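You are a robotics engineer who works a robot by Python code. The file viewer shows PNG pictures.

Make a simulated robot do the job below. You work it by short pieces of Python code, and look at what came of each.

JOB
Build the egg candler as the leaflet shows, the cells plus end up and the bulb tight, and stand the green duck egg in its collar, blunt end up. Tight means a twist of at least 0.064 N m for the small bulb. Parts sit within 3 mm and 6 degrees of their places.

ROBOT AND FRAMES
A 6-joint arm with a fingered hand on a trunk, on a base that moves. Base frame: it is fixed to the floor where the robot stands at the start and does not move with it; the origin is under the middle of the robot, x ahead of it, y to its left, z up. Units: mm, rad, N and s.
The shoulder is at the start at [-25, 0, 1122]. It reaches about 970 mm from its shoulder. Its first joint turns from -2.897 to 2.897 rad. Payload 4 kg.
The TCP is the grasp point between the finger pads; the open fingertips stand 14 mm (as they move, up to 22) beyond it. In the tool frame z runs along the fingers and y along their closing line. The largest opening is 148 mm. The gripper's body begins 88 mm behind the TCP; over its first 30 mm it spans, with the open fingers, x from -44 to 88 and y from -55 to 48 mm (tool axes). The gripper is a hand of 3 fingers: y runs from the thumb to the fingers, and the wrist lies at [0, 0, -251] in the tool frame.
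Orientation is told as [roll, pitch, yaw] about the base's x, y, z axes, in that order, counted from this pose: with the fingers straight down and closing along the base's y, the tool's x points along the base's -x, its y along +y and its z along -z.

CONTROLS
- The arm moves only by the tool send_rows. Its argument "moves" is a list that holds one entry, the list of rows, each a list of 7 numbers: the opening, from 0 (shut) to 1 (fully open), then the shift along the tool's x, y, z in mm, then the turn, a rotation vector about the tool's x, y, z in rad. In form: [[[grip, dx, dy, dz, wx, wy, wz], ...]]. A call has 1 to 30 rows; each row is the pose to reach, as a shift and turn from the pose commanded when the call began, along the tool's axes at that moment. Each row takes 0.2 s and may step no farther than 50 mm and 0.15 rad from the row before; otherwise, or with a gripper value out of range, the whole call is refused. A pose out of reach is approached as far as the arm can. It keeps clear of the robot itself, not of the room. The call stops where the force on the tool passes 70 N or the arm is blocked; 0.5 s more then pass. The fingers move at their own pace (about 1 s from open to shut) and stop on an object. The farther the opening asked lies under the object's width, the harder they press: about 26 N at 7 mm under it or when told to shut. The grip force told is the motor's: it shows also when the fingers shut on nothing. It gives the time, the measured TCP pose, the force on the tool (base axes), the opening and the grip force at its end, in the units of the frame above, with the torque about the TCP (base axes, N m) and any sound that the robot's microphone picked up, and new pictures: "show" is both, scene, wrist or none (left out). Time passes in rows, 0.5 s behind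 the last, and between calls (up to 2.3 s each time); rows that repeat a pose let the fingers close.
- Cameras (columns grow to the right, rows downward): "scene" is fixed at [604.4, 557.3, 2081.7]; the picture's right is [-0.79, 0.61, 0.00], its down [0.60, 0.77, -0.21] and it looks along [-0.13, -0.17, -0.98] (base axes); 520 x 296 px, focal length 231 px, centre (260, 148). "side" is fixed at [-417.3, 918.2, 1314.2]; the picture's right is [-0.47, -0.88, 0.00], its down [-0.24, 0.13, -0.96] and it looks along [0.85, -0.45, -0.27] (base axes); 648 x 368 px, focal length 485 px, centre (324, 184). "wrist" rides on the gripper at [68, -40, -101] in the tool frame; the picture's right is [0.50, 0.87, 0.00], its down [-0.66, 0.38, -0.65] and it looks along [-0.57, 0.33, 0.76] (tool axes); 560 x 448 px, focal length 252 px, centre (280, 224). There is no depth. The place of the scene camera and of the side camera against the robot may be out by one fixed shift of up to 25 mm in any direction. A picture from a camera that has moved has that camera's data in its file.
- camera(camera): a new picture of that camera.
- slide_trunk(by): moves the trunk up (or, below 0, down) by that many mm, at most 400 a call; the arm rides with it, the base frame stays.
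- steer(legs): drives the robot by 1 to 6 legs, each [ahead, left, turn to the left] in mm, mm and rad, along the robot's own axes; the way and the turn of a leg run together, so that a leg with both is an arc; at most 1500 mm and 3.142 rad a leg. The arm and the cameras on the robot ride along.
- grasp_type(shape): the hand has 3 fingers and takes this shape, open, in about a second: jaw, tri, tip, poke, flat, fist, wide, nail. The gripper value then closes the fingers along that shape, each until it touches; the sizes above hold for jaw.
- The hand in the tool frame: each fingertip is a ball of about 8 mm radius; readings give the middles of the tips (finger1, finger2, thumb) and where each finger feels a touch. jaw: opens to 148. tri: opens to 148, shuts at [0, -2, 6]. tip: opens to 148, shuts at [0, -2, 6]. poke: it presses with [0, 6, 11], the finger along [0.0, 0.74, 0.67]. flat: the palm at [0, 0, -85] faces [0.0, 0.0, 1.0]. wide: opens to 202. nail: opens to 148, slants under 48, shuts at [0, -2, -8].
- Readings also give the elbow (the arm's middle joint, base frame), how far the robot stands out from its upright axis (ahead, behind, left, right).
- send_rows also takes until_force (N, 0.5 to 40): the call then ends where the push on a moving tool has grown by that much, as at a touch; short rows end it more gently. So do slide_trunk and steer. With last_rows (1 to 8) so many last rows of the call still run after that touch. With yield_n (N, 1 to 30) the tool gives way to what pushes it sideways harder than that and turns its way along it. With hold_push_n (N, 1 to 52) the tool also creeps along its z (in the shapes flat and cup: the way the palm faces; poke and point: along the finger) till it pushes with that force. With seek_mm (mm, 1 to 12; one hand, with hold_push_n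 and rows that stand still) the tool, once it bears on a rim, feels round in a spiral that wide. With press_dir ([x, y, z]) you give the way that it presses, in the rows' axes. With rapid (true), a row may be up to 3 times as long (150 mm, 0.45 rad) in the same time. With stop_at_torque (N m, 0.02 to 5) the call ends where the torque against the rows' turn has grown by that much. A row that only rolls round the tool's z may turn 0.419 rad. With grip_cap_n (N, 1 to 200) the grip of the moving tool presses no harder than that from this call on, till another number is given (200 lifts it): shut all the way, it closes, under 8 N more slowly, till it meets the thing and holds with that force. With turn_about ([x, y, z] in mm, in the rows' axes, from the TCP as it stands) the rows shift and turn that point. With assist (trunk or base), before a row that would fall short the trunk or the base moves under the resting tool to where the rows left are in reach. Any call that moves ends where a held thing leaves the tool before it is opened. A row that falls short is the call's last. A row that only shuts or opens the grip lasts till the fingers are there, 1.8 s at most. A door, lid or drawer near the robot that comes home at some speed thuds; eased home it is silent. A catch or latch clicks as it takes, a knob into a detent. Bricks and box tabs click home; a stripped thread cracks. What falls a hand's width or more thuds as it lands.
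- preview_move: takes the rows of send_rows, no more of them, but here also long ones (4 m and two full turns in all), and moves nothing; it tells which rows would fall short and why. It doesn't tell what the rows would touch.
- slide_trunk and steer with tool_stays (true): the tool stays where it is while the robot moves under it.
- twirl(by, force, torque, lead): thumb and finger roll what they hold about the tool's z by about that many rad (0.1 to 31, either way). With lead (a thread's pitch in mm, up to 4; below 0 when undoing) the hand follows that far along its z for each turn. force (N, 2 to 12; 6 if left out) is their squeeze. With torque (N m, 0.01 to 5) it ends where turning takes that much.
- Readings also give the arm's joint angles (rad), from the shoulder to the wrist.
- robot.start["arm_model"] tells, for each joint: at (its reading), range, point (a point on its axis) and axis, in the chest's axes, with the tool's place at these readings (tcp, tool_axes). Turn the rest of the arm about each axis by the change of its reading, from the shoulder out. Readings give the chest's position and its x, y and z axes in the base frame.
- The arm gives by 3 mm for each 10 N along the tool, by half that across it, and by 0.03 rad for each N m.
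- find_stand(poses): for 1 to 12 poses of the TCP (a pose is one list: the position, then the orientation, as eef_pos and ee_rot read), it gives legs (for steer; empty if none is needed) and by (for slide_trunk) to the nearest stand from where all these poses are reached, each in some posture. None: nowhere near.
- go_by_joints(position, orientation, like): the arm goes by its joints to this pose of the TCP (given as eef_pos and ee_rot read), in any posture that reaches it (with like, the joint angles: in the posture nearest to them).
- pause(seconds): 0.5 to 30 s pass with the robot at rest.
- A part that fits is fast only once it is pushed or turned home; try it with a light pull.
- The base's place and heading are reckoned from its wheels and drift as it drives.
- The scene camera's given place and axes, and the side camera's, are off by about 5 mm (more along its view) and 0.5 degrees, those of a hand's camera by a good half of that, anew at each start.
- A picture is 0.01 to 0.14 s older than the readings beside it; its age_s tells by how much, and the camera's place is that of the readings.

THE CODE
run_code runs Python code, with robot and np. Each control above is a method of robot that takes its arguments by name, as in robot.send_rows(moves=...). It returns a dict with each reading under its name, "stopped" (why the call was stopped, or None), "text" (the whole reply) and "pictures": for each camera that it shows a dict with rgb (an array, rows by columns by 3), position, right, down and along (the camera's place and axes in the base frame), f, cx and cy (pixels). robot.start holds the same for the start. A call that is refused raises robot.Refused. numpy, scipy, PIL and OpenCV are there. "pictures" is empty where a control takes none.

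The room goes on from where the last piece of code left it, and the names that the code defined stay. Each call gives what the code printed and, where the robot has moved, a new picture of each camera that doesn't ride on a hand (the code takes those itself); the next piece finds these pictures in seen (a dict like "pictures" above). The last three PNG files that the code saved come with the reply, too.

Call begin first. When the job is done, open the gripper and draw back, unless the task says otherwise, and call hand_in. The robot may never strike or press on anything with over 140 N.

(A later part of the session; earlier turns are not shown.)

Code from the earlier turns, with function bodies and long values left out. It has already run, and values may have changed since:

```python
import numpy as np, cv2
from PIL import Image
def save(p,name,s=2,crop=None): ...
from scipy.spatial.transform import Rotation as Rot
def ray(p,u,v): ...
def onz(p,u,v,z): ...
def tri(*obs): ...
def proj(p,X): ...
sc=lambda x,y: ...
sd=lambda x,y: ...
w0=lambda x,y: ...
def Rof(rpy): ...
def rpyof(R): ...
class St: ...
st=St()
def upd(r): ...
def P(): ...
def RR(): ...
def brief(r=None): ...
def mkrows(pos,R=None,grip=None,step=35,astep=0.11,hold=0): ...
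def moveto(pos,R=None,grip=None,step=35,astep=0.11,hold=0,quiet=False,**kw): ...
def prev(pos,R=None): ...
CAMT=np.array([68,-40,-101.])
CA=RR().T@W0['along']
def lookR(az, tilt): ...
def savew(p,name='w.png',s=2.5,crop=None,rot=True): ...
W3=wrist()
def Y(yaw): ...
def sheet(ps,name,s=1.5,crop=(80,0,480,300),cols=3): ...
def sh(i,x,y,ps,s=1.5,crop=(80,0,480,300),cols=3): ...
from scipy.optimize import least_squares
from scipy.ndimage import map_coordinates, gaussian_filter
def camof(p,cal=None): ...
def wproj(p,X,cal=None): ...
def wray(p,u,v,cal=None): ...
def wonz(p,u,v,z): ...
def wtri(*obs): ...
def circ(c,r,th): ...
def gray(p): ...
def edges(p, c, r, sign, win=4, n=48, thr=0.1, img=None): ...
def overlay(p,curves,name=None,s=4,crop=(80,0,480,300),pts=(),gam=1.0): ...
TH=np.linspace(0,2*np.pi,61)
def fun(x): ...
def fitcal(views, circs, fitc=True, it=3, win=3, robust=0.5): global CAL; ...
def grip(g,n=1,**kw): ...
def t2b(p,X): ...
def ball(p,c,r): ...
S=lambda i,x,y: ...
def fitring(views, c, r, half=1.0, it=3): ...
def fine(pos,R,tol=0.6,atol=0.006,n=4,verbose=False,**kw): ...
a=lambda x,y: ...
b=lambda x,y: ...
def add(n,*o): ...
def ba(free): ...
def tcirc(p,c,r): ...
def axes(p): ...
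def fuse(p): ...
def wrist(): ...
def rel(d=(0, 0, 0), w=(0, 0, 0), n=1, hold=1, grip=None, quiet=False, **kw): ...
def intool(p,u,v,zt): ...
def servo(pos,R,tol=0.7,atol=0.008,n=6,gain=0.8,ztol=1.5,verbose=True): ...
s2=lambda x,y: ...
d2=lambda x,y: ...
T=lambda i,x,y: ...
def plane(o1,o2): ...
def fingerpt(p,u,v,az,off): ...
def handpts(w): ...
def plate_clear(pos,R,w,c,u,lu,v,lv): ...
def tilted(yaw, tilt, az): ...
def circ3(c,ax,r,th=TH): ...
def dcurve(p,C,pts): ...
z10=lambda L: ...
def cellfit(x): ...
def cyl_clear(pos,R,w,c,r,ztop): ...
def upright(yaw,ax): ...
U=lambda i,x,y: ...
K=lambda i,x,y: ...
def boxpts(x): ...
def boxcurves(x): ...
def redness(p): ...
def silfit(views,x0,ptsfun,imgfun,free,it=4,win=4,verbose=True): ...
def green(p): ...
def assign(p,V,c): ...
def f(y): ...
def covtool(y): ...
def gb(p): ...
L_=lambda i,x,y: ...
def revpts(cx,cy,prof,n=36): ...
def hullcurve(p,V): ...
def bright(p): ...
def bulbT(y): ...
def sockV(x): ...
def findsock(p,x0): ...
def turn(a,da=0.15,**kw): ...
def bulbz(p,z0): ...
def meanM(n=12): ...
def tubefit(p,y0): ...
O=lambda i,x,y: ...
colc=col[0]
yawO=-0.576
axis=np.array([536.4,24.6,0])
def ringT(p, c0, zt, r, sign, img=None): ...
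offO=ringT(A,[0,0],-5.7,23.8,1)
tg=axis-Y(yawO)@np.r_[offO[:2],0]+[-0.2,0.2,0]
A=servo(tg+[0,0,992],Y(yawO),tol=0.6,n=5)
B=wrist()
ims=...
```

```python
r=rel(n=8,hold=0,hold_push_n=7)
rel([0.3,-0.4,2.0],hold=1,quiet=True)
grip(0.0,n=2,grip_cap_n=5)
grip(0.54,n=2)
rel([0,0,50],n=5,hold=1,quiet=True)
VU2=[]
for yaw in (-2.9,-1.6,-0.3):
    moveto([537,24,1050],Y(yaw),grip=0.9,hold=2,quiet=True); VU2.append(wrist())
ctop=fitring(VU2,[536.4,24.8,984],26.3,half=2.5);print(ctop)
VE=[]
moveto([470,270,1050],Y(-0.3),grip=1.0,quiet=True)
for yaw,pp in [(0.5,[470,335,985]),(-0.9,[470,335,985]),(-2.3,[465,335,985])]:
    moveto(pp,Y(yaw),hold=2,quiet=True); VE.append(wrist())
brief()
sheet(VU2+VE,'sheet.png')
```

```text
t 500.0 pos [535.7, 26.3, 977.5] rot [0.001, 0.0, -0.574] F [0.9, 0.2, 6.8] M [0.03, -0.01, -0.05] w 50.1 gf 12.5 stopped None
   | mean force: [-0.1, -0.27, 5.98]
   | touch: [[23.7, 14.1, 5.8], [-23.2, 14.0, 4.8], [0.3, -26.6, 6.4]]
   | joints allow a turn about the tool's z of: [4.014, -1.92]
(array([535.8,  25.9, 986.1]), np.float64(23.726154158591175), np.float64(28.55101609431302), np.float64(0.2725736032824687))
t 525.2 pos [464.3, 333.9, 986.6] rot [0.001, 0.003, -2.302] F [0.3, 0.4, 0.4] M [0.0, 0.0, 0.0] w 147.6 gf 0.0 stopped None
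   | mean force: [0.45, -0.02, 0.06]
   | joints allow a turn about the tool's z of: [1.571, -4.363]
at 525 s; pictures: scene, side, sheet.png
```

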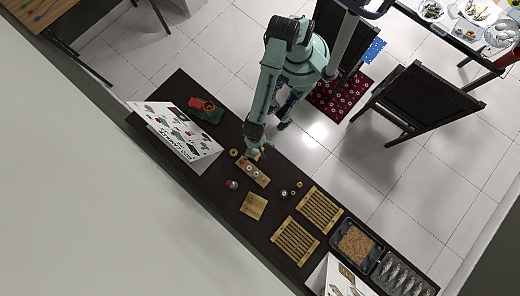

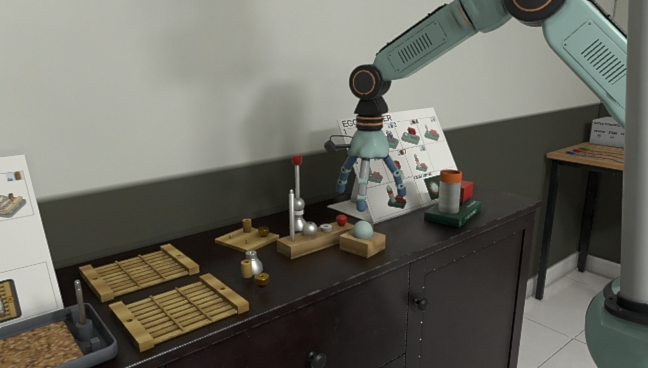

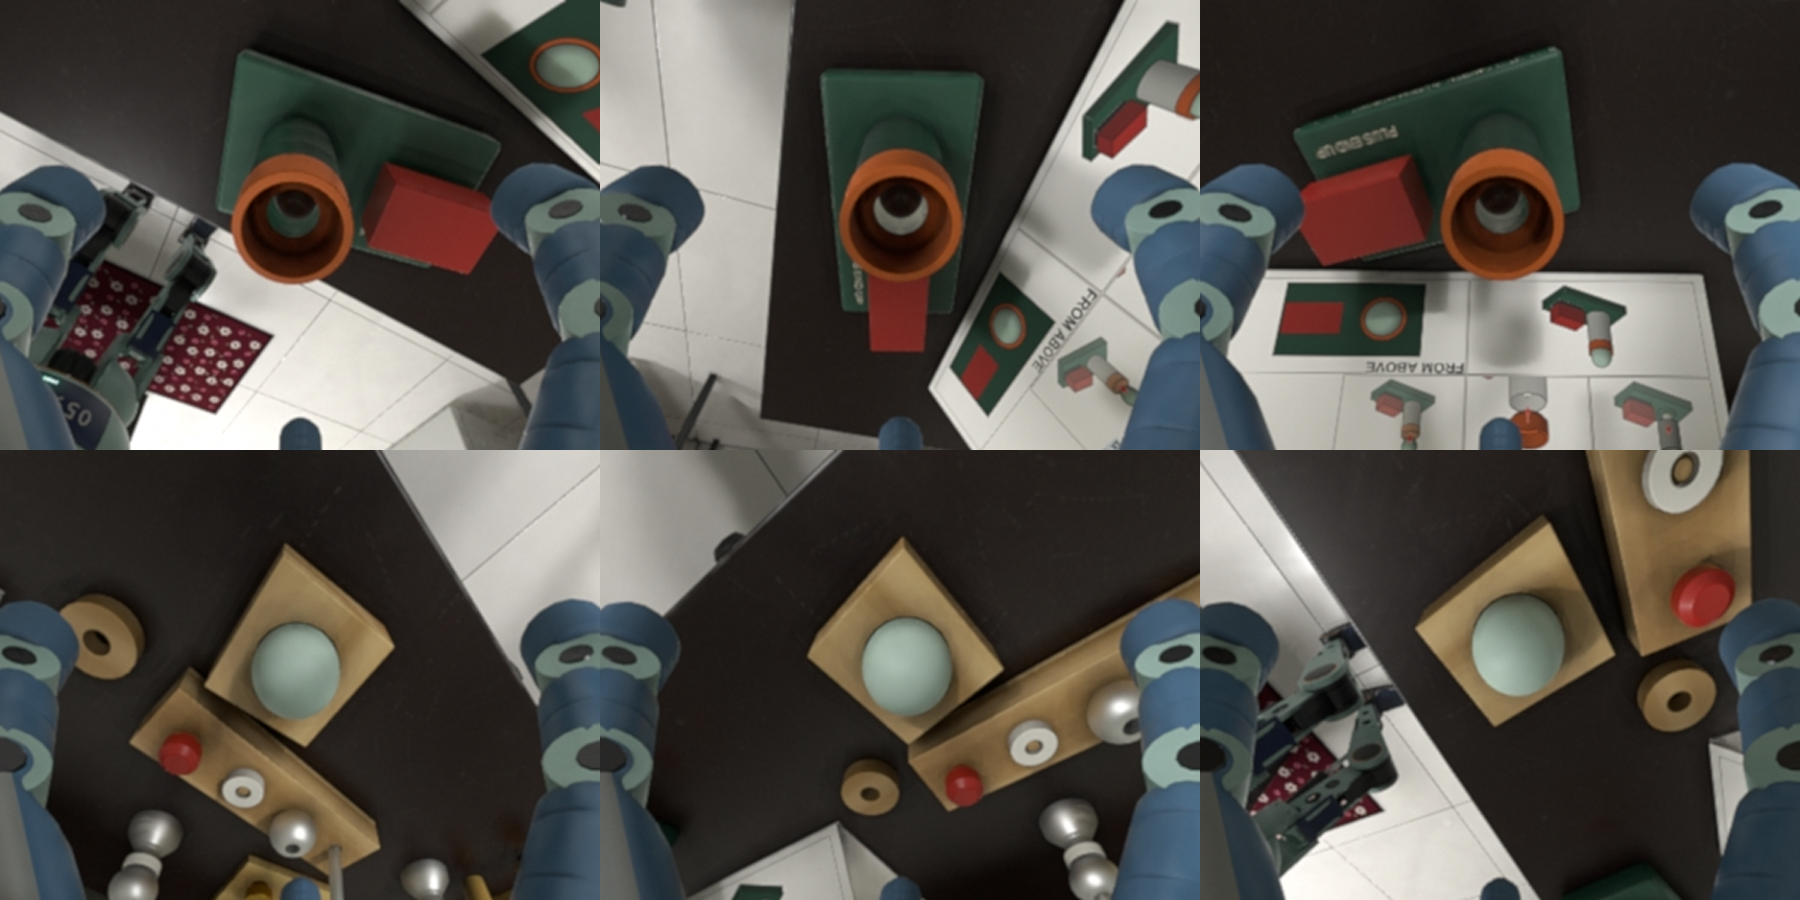

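```python
E_=lambda i,x,y: sh(i,x,y,VU2+VE)
eg,e=wtri(E_(3,296,670),E_(4,906,666),E_(5,1518,644));print(eg,e)
print([wtri(*o)[0] for o in [(E_(3,394,646),E_(4,903,548)),(E_(3,305,746),E_(4,1004,669),E_(5,1548,528)),(E_(3,204,687),E_(5,1615,654)),(E_(4,808,656),E_(5,1496,726))]])
Rv=lookR(np.radians(10),np.radians(35)); al=Rv@CA
pv=eg+[0,0,5]-al*215-Rv@CAMT; print(pv)
prev(pv,Rv)
moveto([410,325,1010],Y(-1.0),quiet=True)
moveto([395,325,1000],Rv,quiet=True)
r=moveto(pv,Rv,step=15,hold=2,until_force=3)
ES=wrist(); savew(ES,'w.png',6,(180,130,380,320))
```

```text
[474.9 339.2 888.9] [0.4, 0.2, 0.3]
[array([424.3, 357.1, 884.2]), array([497.1, 386.6, 886.9]), array([525.3, 321.4, 885.7]), array([452.3, 291.3, 885.2])]
[390.1 325.4 909.3]
every row is in reach
fingertips at the last pose, as now bent (base frame): [[348.0, 389.0, 879.0], [460.0, 337.0, 950.0], [373.0, 249.0, 880.0]]
t 534.5 pos [389.8, 326.0, 907.4] rot [0.338, -0.523, -0.441] F [-0.2, -0.1, -1.2] M [0.02, 0.02, 0.04] w 147.6 gf 0.2 stopped None
   | mean force: [-0.05, 0.08, 0.06]
   | joints allow a turn about the tool's z of: [1.571, -4.363]
at 535 s; pictures: scene, side, w.png
```

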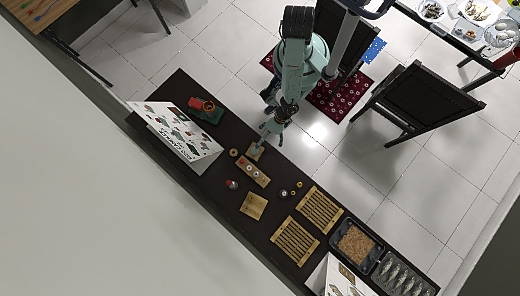

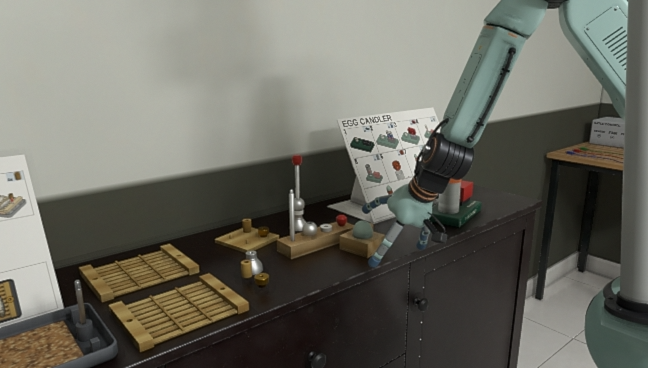

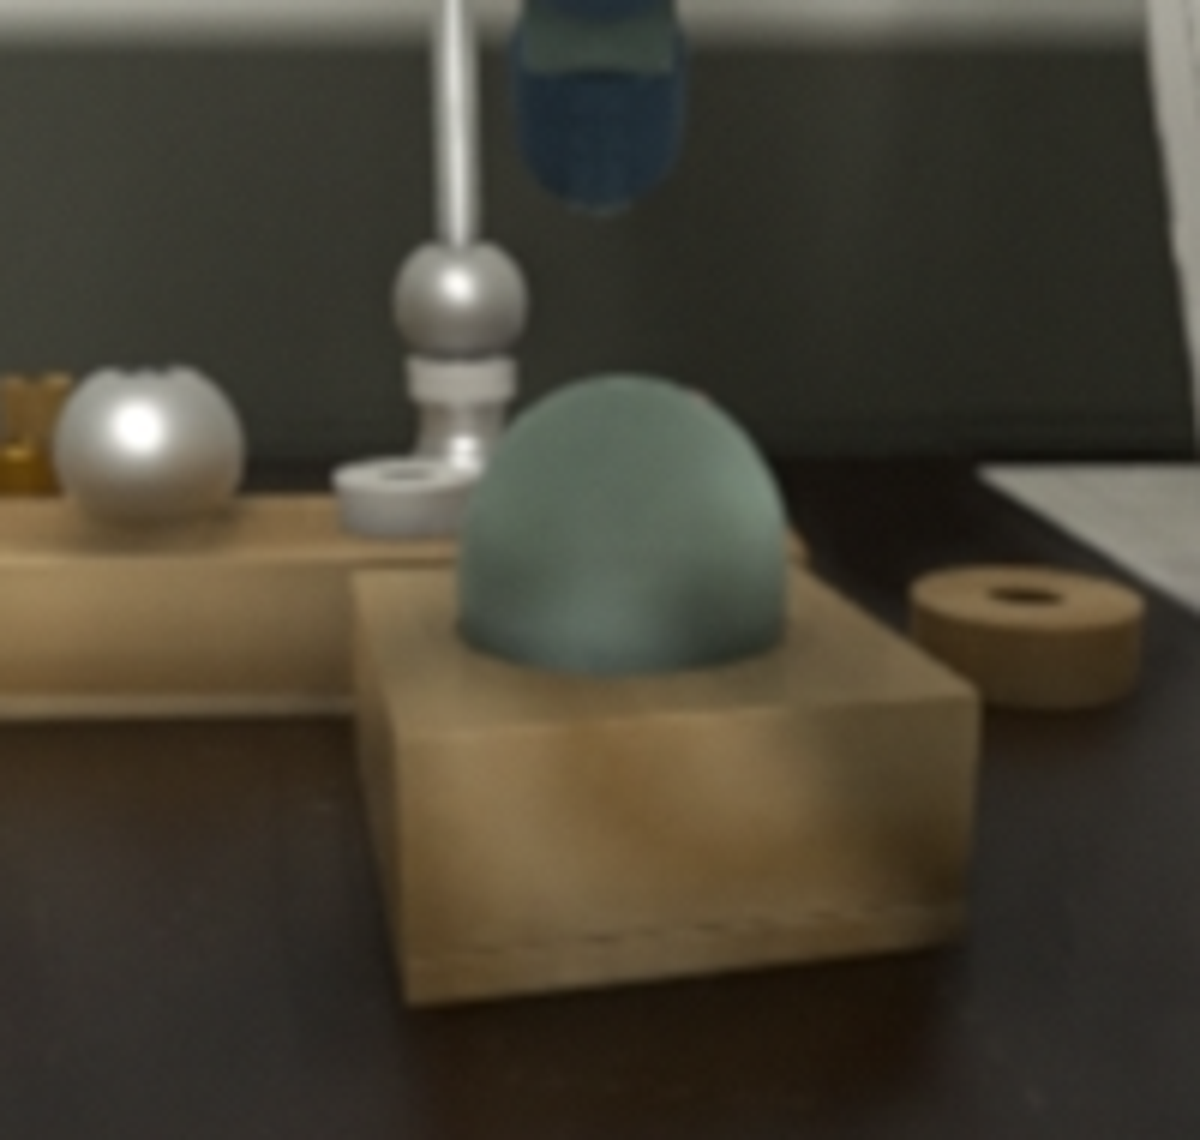

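```python
def eggness(p):
    a=p['rgb'].astype(float); return gaussian_filter(a[...,1]-a[...,0]+0.35*a[...,2],0.6)
def eggV(x):
    cx,cy,zeq,r,h=x; ph=np.linspace(-0.12,np.pi/2-0.03,16)
    return revpts(cx,cy,[(zeq+h*np.sin(t),r*np.cos(t)) for t in ph],n=40)
np.set_printoptions(precision=2)
# outline points of the side view, picked by edge search along rays from the centre
g=eggness(ES); c=wproj(ES,[474.9,339.2,890]); pts=[]
for t in np.radians(np.arange(-12,193,6)):
    d=np.array([np.cos(t),np.sin(t)]); s_=np.arange(20,40,.2); Q=c+s_[:,None]*d
    v=np.gradient(map_coordinates(g,[Q[:,1]-.5,Q[:,0]-.5],order=3,prefilter=False)); pts.append(Q[np.argmin(v)])
pts=np.array(pts)
def dhull(p,V,pts):
    q=wproj(p,V).astype(np.float32);h=cv2.convexHull(q*100)
    return np.array([cv2.pointPolygonTest(h,(float(u*100),float(v*100)),True)/100 for u,v in pts])
xe=silfit(VE,[474.9,339.2,889,23.2,28],eggV,eggness,[1,1,0,1,0],win=3);print(xe)
s=least_squares(lambda y:dhull(ES,eggV([xe[0],*y]),pts),[xe[1],889,23.2,28],diff_step=None,x_scale=1,loss='soft_l1',f_scale=0.3,jac=lambda y:np.stack([(dhull(ES,eggV([xe[0],*(y+0.2*e)]),pts)-dhull(ES,eggV([xe[0],*(y-0.2*e)]),pts))/0.4 for e in np.eye(4)],1));print(s.x,np.abs(s.fun).mean())
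xs=np.r_[xe[0],s.x]
im=overlay(ES,[hullcurve(ES,eggV(xs))],s=8,crop=(220,140,340,280),pts=pts)[::-1,::-1]
Image.fromarray(im).save('o.png')
for u,v in[(407,1003),(407,960),(402,738)]:
    o,d=wray(ES,380-u/6,320-v/6); t=np.hypot(424.3-o[0],357.1-o[1])/np.hypot(*d[:2]); print('block z',o+d*t)
```

```text
n 158 med 0.7551765855476991
[475.3  339.21 889.    24.02  28.  ]
[338.04 891.27  23.87  28.74] 0.6117284664716659
block z [424.6  356.18 850.49]
block z [424.66 356.01 856.12]
block z [424.76 355.69 883.94]
at 535 s; pictures: o.png
```

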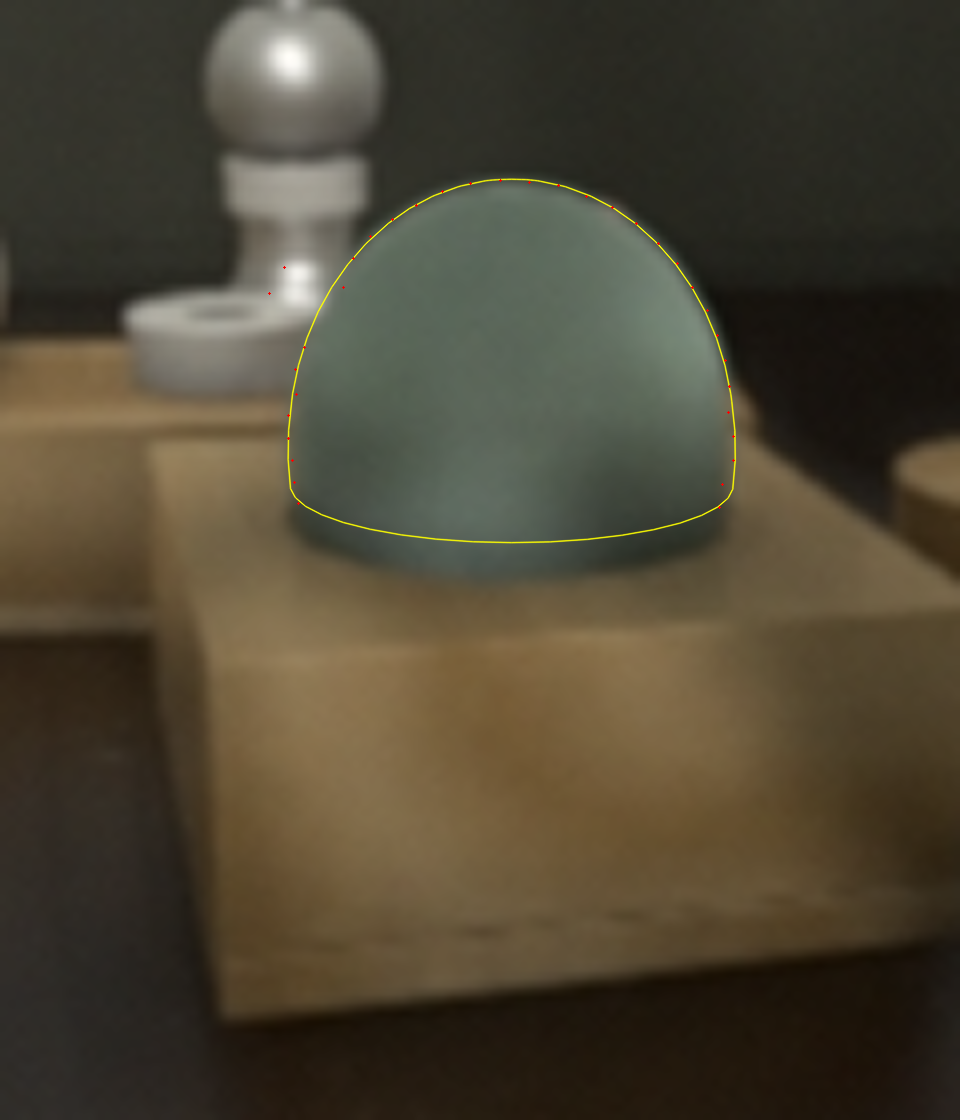

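```python
np.set_printoptions(precision=1)
moveto([392,325,1000],Rv,step=25,quiet=True)
yawE=0.4; egg=np.array([475.1,339.0,891])
moveto([440,330,1000],Y(-0.3),quiet=True)
moveto([egg[0],egg[1],985],Y(yawE),grip=66/148,hold=3,quiet=True)
A=servo([egg[0],egg[1],935],Y(yawE),tol=0.9,n=3); brief(); print(st.r['fingertips'])
xe2=silfit([A],[egg[0],egg[1],891,23.6,28.5],eggV,eggness,[1,1,0,0,0],win=3);print(xe2)
overlay(A,[hullcurve(A,eggV([egg[0],egg[1],891,23.6,28.5]))],'o.png',s=3.5,crop=(110,40,450,340));
```

```text
err [-0.8 -0.9 47. ] [ 4.   2.9 -3.4]
  err [ 0.7  1.  -0. ] [-1.7 -4.3 -4.2]
  err [-0.5 -0.8 -0.7] [4.  1.  3.9]
  err [-1.3 -0.2  0.7] [ 1.6 -0.2  2.6]
t 542.5 pos [473.5, 339.2, 936.2] rot [0.001, -0.001, 0.403] F [0.6, 0.5, 0.5] M [-0.02, 0.02, 0.01] w 66.9 gf 0.1 stopped None
   | mean force: [0.08, -0.34, -0.09]
   | joints allow a turn about the tool's z of: [4.363, -1.571]
[[36.3, 19.8, 5.5], [-34.4, 20.0, 5.3], [0.3, -40.7, 6.3]]
n 56 med 0.4987356294657914
[474.4 339.1 891.   23.6  28.5]
at 543 s; pictures: scene, side, o.png
```

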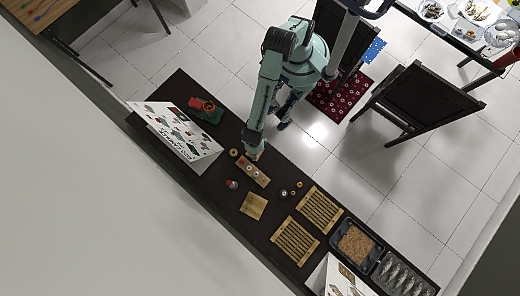

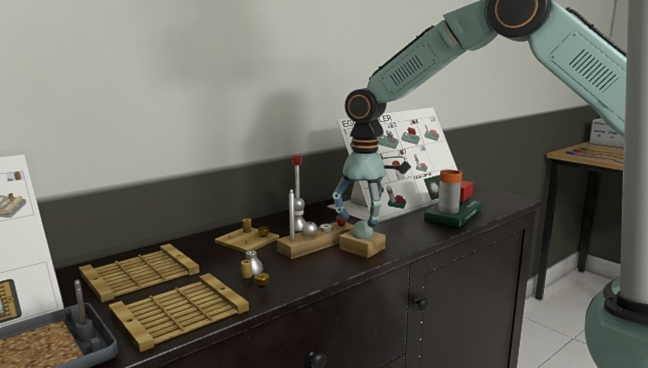

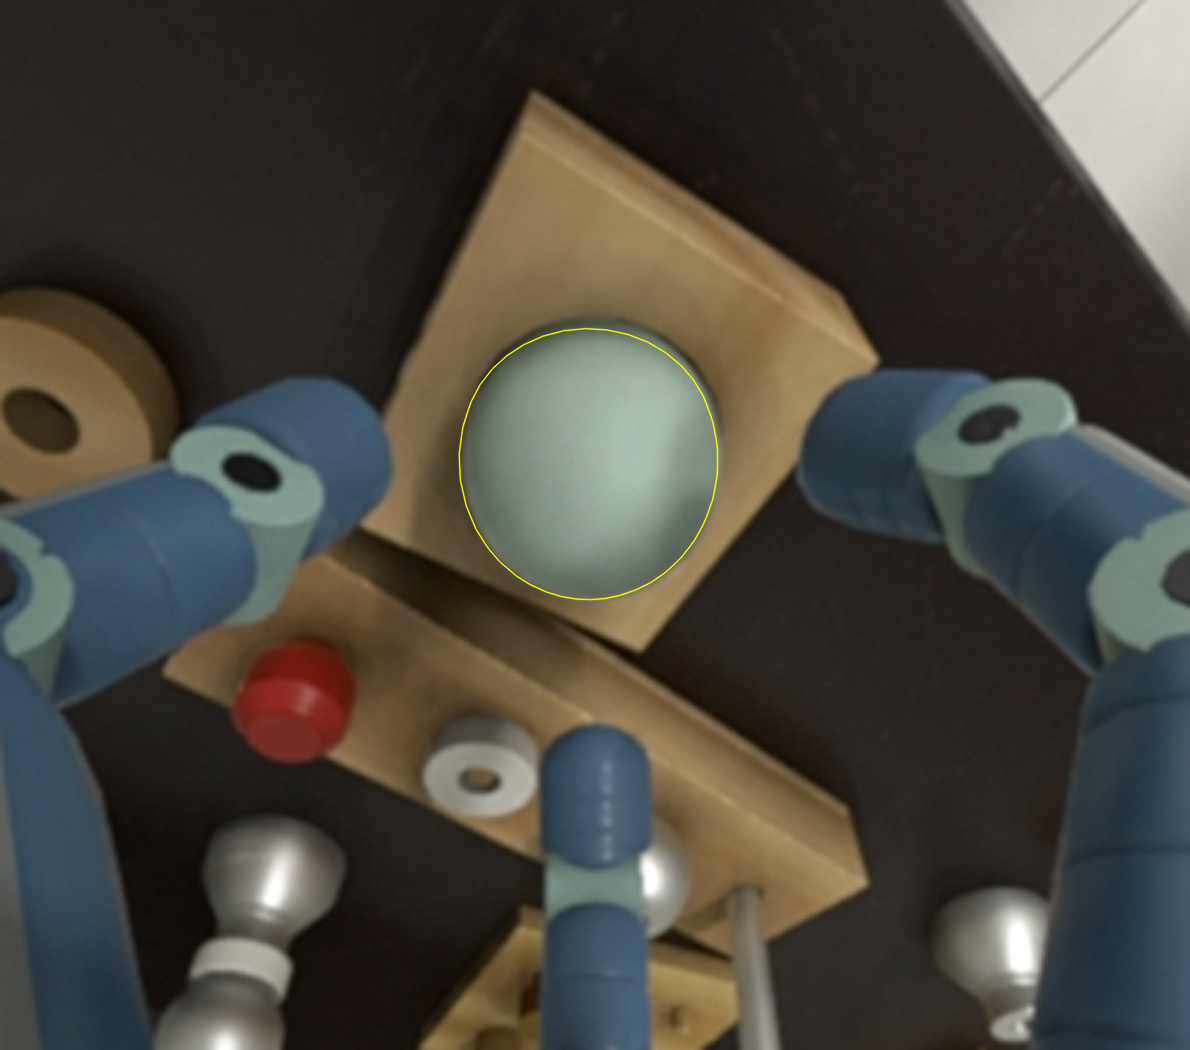

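```python
egg=np.array([474.8,339.2,891])
r=rel(np.r_[egg[:2],906]-A['tcp'],n=8,hold=2,until_force=2)
A=servo(np.r_[egg[:2],905],Y(yawE),tol=0.7,n=3)
r=grip(56/148,n=2,grip_cap_n=4); brief(); print(r['fingertips'])
r=rel([0,0,-9],n=12,hold=1,until_force=1.5)
B=wrist();print(B['tcp'],st.r['fingertips'])
overlay(B,[hullcurve(B,eggV([egg[0],egg[1],891,23.6,28.5]))],'o.png',s=3.5,crop=(130,80,430,340));
```

```text
t 544.7 pos [476.5, 338.8, 906.3] rot [0.001, -0.001, 0.403] F [-0.5, 0.9, 1.3] M [0.03, 0.01, 0.0] w 66.9 gf 0.1 stopped None
   | mean force: [-0.24, -0.05, 0.0]
   | joints allow a turn about the tool's z of: [4.363, -1.571]
  err [ 1.6 -0.4  1.2] [1.9 0.3 2.8]
  err [0.8 0.1 0.2] [1.6 0.1 2.7]
  err [ 0.1 -0.1  0.8] [1.8 0.6 2.9]
t 547.4 pos [475.3, 339.0, 906.4] rot [0.001, -0.001, 0.403] F [0.0, -0.4, 0.5] M [0.0, -0.05, 0.0] w 57.1 gf 0.0 stopped None
   | mean force: [-0.05, 0.46, 0.04]
   | joints allow a turn about the tool's z of: [4.363, -1.571]
[[31.8, 18.0, 6.0], [-30.9, 17.3, 6.0], [0.5, -35.7, 6.3]]
t 550.4 pos [474.3, 340.9, 898.9] rot [0.003, -0.003, 0.403] F [0.3, 0.1, 2.9] M [0.03, -0.04, 0.01] w 56.1 gf 0.0 stopped stopped in row 12: the force on the tool changed by as much as was asked; the commanded pose now lies on the row's line, as far along as the tool got
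   | touch: [[32.5, 16.3, 14.3], [-31.2, 17.7, 15.8], -]
   | joints allow a turn about the tool's z of: [4.363, -1.571]
   | stopped in row 12: the force on the tool changed by as much as was asked; the commanded pose now lies on the row's line, as far along as the tool got
[474.  340.2 899. ] [[31.8, 18.0, 6.0], [-30.9, 17.3, 6.0], [-0.7, -35.7, 5.0]]
at 550 s; pictures: scene, side, o.png
```

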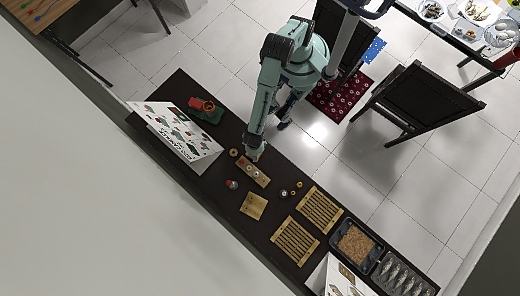

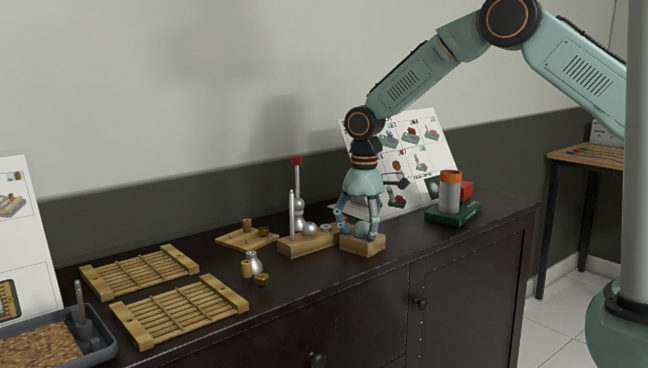

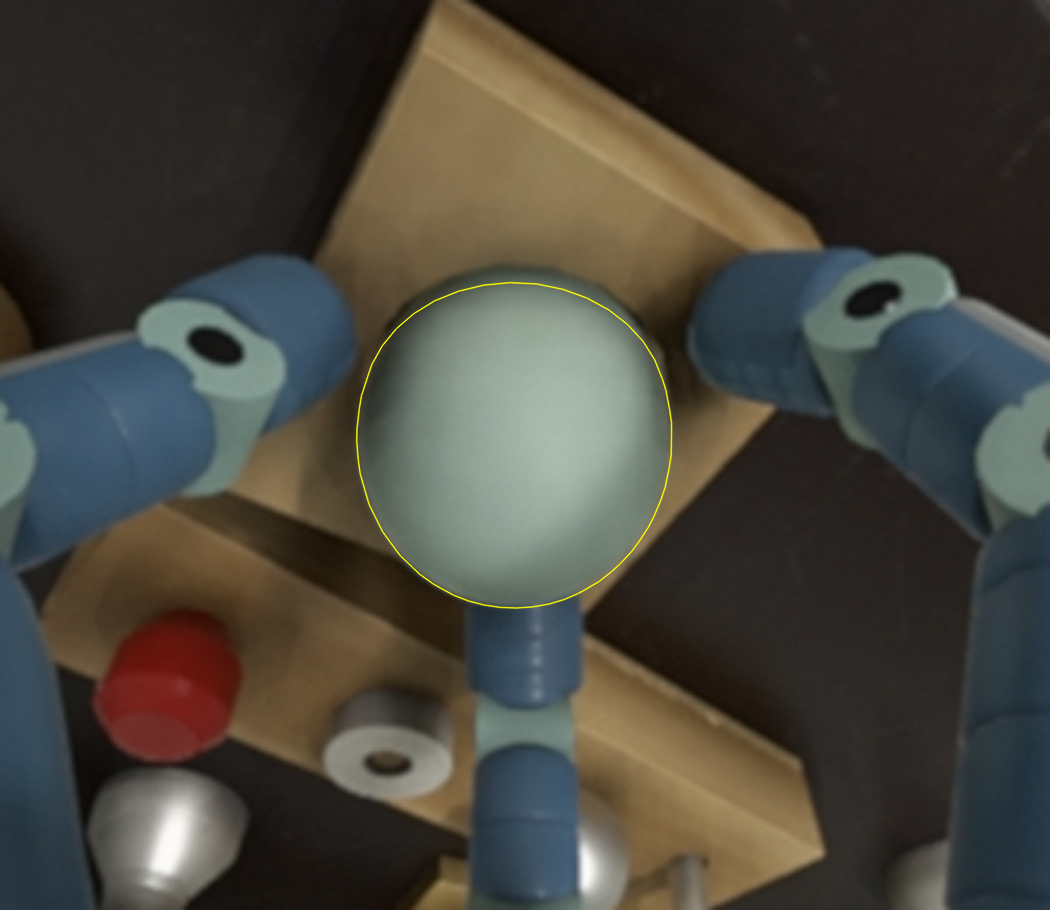

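```python
r=rel([0.7,-1.0,1.8],n=1,hold=3)
r=grip(0.0,n=2,grip_cap_n=4); brief()
r=grip(0.0,n=3,grip_cap_n=7.5); brief()
A=wrist();print(A['tcp']); zgE=A['tcp'][2]
r=rel([0,0,8],n=6,hold=4,until_force=4)
B=wrist();print(B['tcp'])
ims=[overlay(p,[hullcurve(A,eggV([egg[0],egg[1],891,23.6,28.5]))+p['tcp']-A['tcp']],s=3.5,crop=(150,90,410,330)) for p in [A,B]]
Image.fromarray(np.hstack(ims)).save('o.png')
```

```text
t 551.2 pos [475.0, 338.3, 900.0] rot [0.001, -0.001, 0.403] F [0.3, 0.1, -0.8] M [0.01, 0.0, -0.02] w 56.6 gf 0.0 stopped None
   | mean force: [-0.1, -0.28, 0.17]
   | joints allow a turn about the tool's z of: [4.363, -1.571]
t 552.4 pos [475.0, 338.3, 899.8] rot [0.001, -0.001, 0.403] F [0.5, 0.1, -0.7] M [-0.01, -0.03, 0.01] w 42.8 gf 4.0 stopped None
   | mean force: [-0.11, -0.04, 0.1]
   | touch: [[19.0, 10.8, 6.0], [-20.6, 12.7, 5.8], [-0.8, -22.8, 6.3]]
   | joints allow a turn about the tool's z of: [4.363, -1.571]
t 553.1 pos [475.0, 338.3, 899.7] rot [0.001, -0.001, 0.403] F [-0.1, -0.2, -0.4] M [-0.01, 0.0, 0.01] w 42.3 gf 7.3 stopped None
   | mean force: [-0.16, 0.07, 0.02]
   | touch: [[19.0, 11.0, 6.5], [-20.7, 11.9, 6.4], [-0.4, -23.3, 5.3]]
   | joints allow a turn about the tool's z of: [4.363, -1.571]
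[475.3 338.  900.2]
t 555.3 pos [473.5, 338.6, 909.3] rot [0.001, -0.001, 0.403] F [-1.0, 0.2, -0.5] M [0.0, 0.0, 0.02] w 42.3 gf 7.5 stopped None
   | mean force: [-0.22, 0.13, -0.59]
   | touch: [[19.1, 11.0, 5.5], [-21.0, 11.9, 6.2], [-1.2, -22.9, 6.2]]
   | joints allow a turn about the tool's z of: [4.363, -1.571]
[473.8 338.  908.6]
at 555 s; pictures: scene, side, o.png
```

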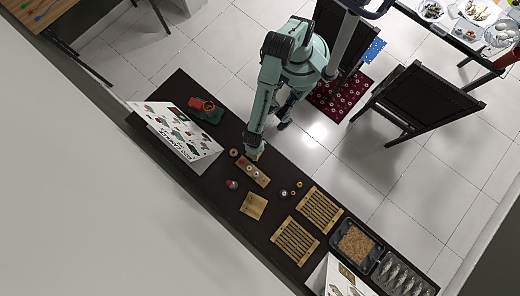

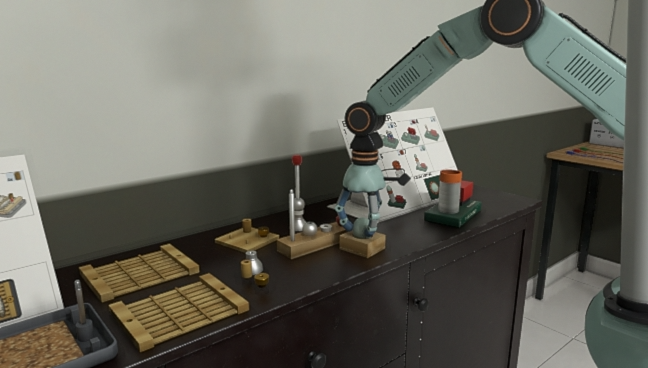

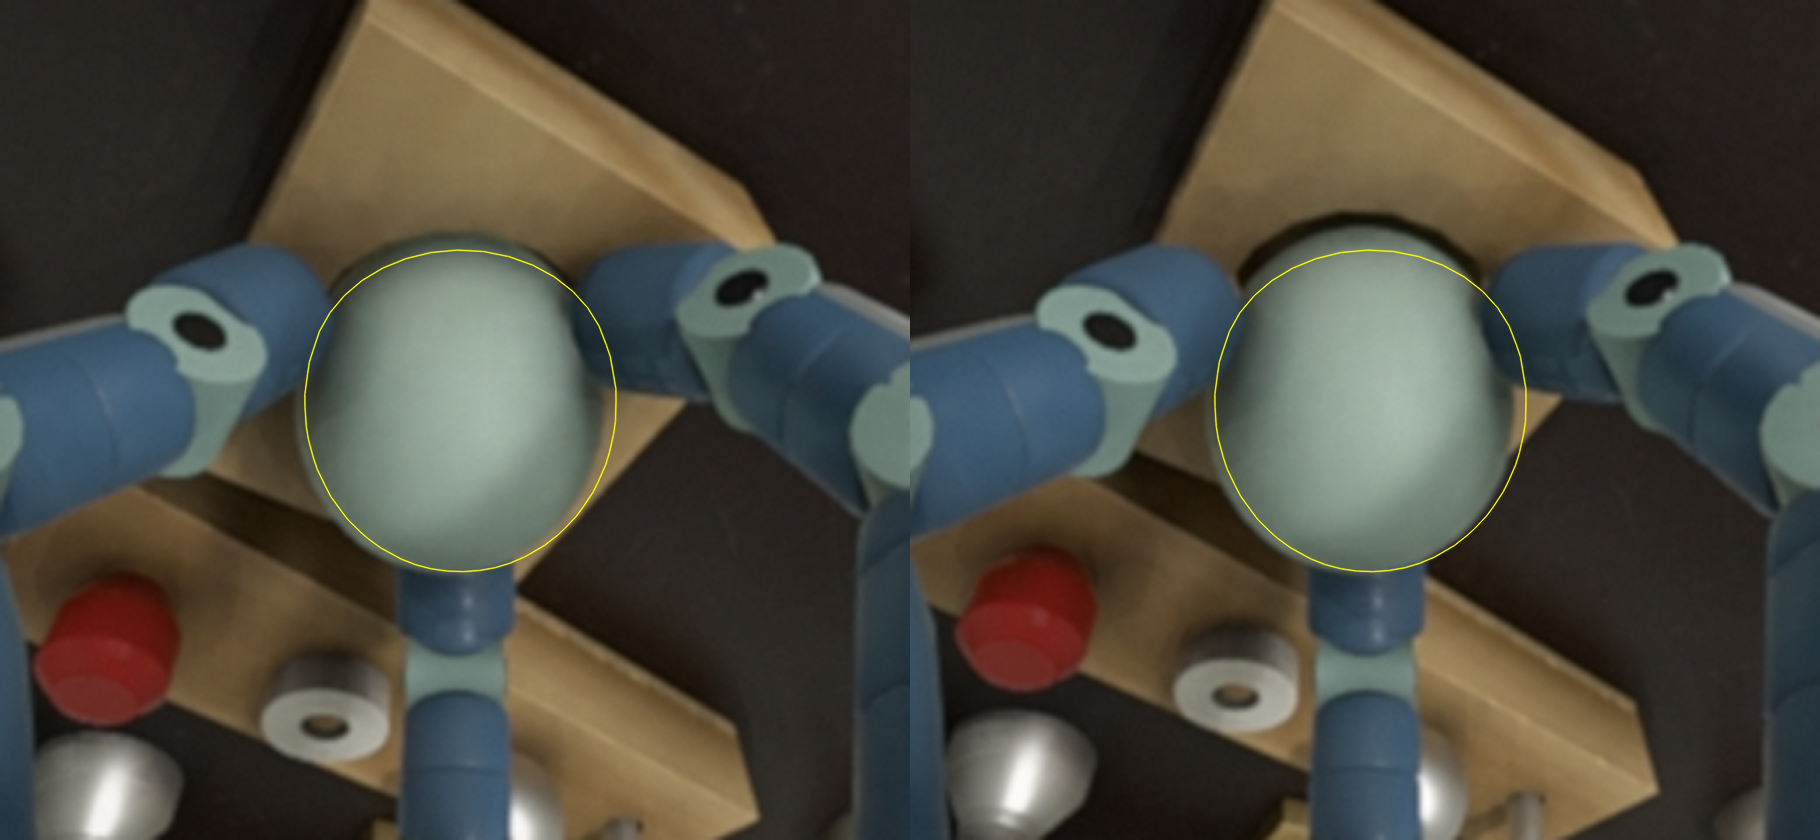

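```python
r=rel([0.5,0,45],n=10,hold=1,until_force=4)
rel([0,0,30],n=3,hold=0,quiet=True)
yawE=-1.1
moveto([460,230,985],Y(yawE),step=15,astep=0.08,quiet=True)
moveto([460,225,925],Y(yawE),step=12,hold=3)
A=wrist()
ims=[robot.camera(camera='side')['pictures']['side'] for _ in range(1)]
SD=ims[0]; q=proj(SD,A['tcp']).astype(int); print(q)
cr=(q[0]-40,q[1]-30,q[0]+40,q[1]+45)
save(SD,'side.png',12,cr)
overlay(A,[],'o.png',s=4,crop=(150,90,410,330));
```

```text
t 557.7 pos [475.3, 339.3, 952.9] rot [0.001, -0.001, 0.403] F [-0.5, -0.5, -0.9] M [0.0, 0.0, -0.03] w 42.3 gf 7.9 stopped None
   | touch: [[19.4, 10.6, 6.5], [-20.4, 11.9, 6.0], [-0.9, -21.8, 5.8]]
   | joints allow a turn about the tool's z of: [4.363, -1.571]
t 564.8 pos [462.4, 223.5, 921.4] rot [0.004, -0.001, -1.103] F [0.5, 0.1, -1.0] M [-0.04, 0.03, -0.03] w 42.2 gf 8.5 stopped None
   | mean force: [0.06, -0.15, -1.12]
   | touch: [[19.4, 11.7, 6.2], [-20.7, 13.0, 6.0], [-0.1, -22.9, 7.0]]
   | joints allow a turn about the tool's z of: [2.967, -2.967]
[406 215]
at 565 s; pictures: scene, side, side.png, o.png
```

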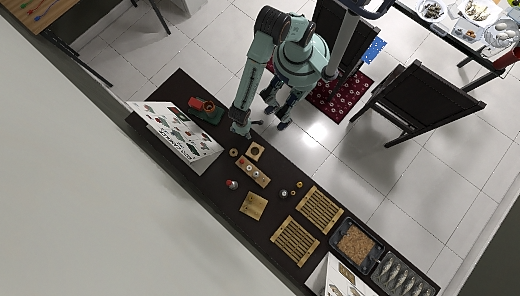

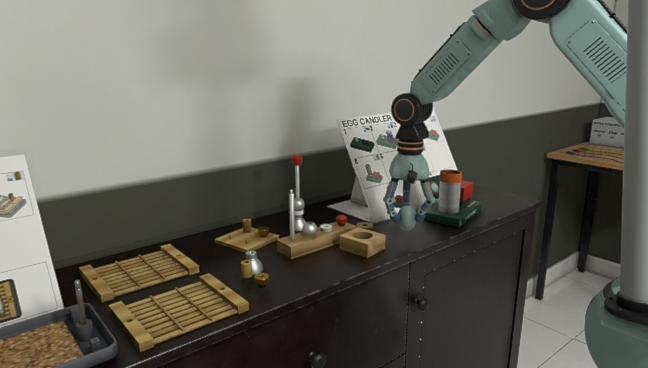

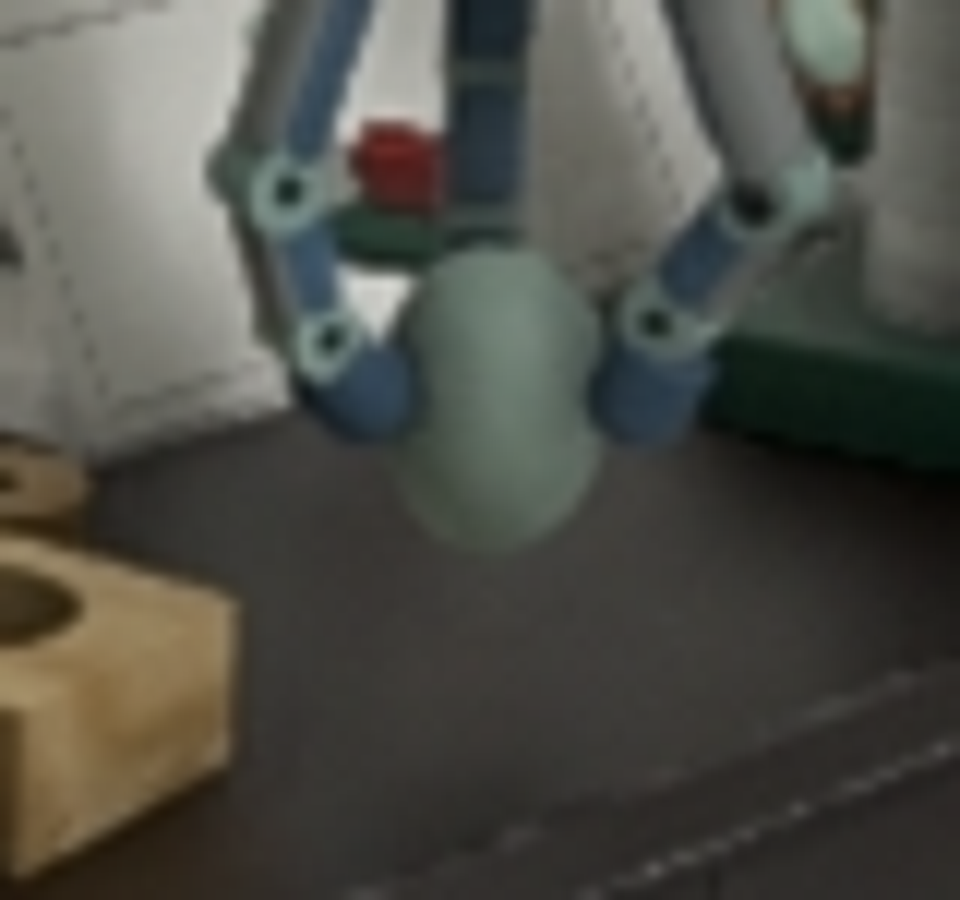

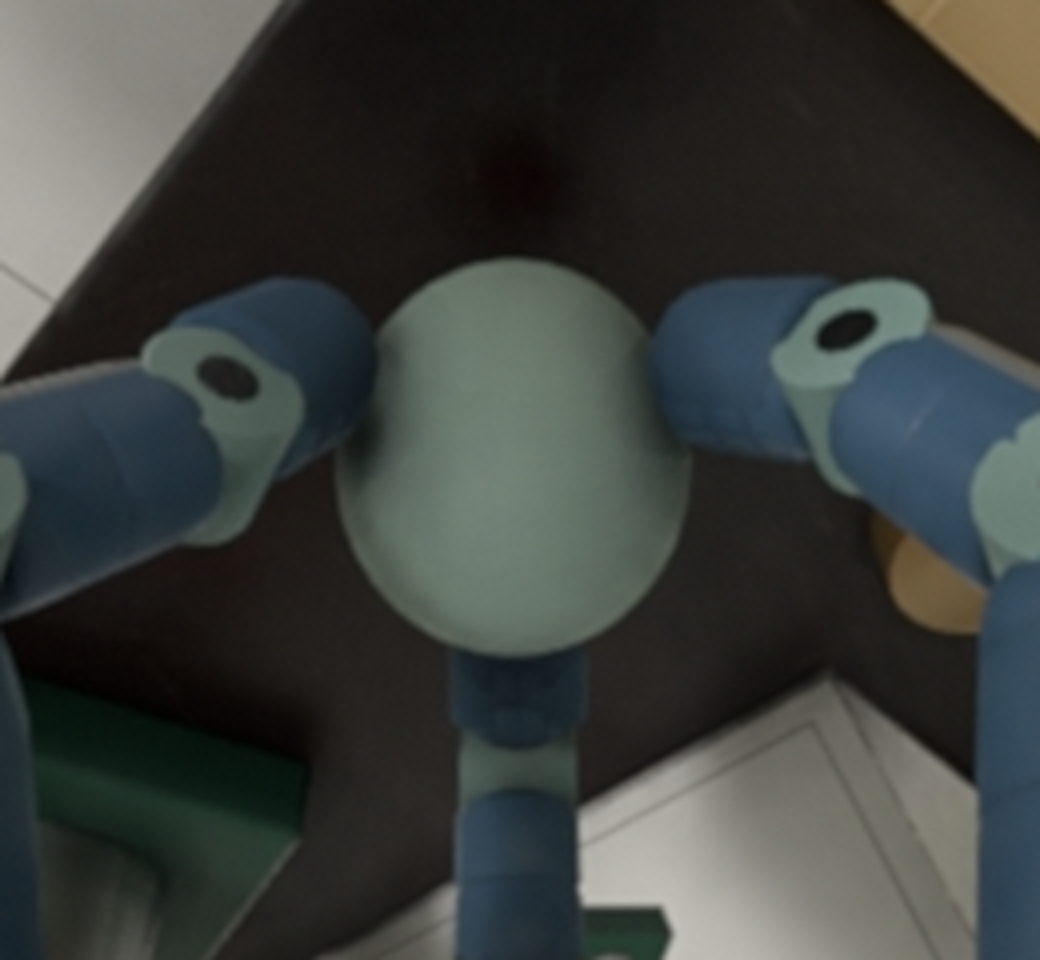

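```python
def outline(p,c,angs,r0,r1,imgs=None):
    a=p['rgb'].astype(float); a=np.stack([gaussian_filter(a[...,i],0.5) for i in range(3)],-1); pts=[]
    for t in np.radians(angs):
        d=np.array([np.cos(t),np.sin(t)]); s_=np.arange(r0,r1,.1); Q=c+s_[:,None]*d
        v=np.stack([map_coordinates(a[...,i],[Q[:,1]-.5,Q[:,0]-.5],order=3) for i in range(3)],1)
        pts.append(Q[np.argmax(np.linalg.norm(np.gradient(v,axis=0),axis=1))])
    return np.array(pts)
ptsA=outline(A,np.array([150+513/4,90+457/4]),np.r_[np.arange(3,178,4),np.arange(228,314,4)],40,53)
ptsS=outline(ES,wproj(ES,[475.3,338,891]),np.r_[np.arange(-6,15,3),np.arange(48,186,3)],23,38)
ptsS=ptsS[np.abs(dhull(ES,eggV(xs),ptsS))<1.3]
def eggfull(a,R_,k,n=72,m=61):
    t=np.linspace(-np.pi/2,np.pi/2,m); z=np.sin(t); rr=np.cos(t)*(1+k*z); rr*=R_/rr.max()
    return revpts(0,0,list(zip(a*z,rr)),n=n)   # +z is up; k>0: blunt end up
def sdist(p,V,pts):
    q=wproj(p,V); from scipy.spatial import ConvexHull
    eq=ConvexHull(q).equations; return (pts@eq[:,:2].T+eq[:,2]).max(1)
tchE=np.array([[19.3,11.1,6.2],[-20.7,12.2,6.1],[-0.7,-22.7,6.2]])
def eggres(x,k=None):
    a,R_,kk=x[:3]; kk=kk if k is None else k
    V=eggfull(a,R_,kk)
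    Vt=(V*[1,1,-1])@Rot.from_rotvec([x[6],x[7],0]).as_matrix().T+x[3:6]
    r1=sdist(A,t2b(A,Vt),ptsA)-x[10]
    r2=sdist(ES,V+[475.0,x[8],x[9]],ptsS)-x[10]
    return np.r_[r1,r2,(x[3]+0.7)/1.5,(x[4]-0.3)/1.5,x[6]/0.1,x[7]/0.1,(x[5]-(zgE-x[9]))/2.5,x[10]/1.0]
x0=np.array([31,23.3,0.0,-0.8,0,11.5,0,0,338,888.5,0.2]);xsc=[1,1,.03,1,1,1,.03,.03,1,1,.5]
np.set_printoptions(precision=3)
s=least_squares(eggres,x0,x_scale=xsc,loss='soft_l1',f_scale=0.3);print(s.x,s.cost,np.abs(s.fun[:-6]).mean(),len(ptsA),len(ptsS)); xE=s.x
for k in(-0.15,-0.08,0,0.08,0.15):
    t=least_squares(lambda x:eggres(x,k),x0,x_scale=xsc,loss='soft_l1',f_scale=0.3);print(k,round(t.cost,2),t.x)
V=eggfull(*xE[:3]);Vt=(V*[1,1,-1])@Rot.from_rotvec([xE[6],xE[7],0]).as_matrix().T+xE[3:6]
i1=overlay(A,[hullcurve(A,t2b(A,Vt))],s=6,crop=(210,135,350,275),pts=ptsA)
i2=overlay(ES,[hullcurve(ES,V+[475,xE[8],xE[9]])],s=6,crop=(210,140,350,280),pts=ptsS)[::-1,::-1]
Image.fromarray(np.hstack([i1,i2])).save('o.png')
savew(W3,'leaf.png',14,(195,150,290,225))
```

```text
[ 32.041  23.587   0.102  -1.081  -0.141  12.849   0.001  -0.004 337.827
 887.746   0.147] 1.2004305471970138 0.10996084503111138 66 43
-0.15 7.93 [ 28.97   24.548   0.222  -1.636   0.169   8.189  -0.018  -0.052 337.117
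 891.323   0.306]
-0.08 4.95 [ 29.334  24.231   0.055  -1.36    0.018   9.141  -0.004  -0.018 337.37
 890.813   0.16 ]
0 2.43 [ 29.8    23.853  -0.162  -1.027  -0.164  10.268   0.017   0.023 337.656
 890.153   0.122]
0.08 1.26 [ 31.544  23.632   0.586  -1.083  -0.135  12.317   0.004   0.002 337.796
 888.272   0.14 ]
0.15 1.36 [ 33.871  23.532  -1.448  -1.303  -0.022  14.575  -0.018  -0.038 337.844
 885.86    0.185]
at 565 s; pictures: o.png, leaf.png
```

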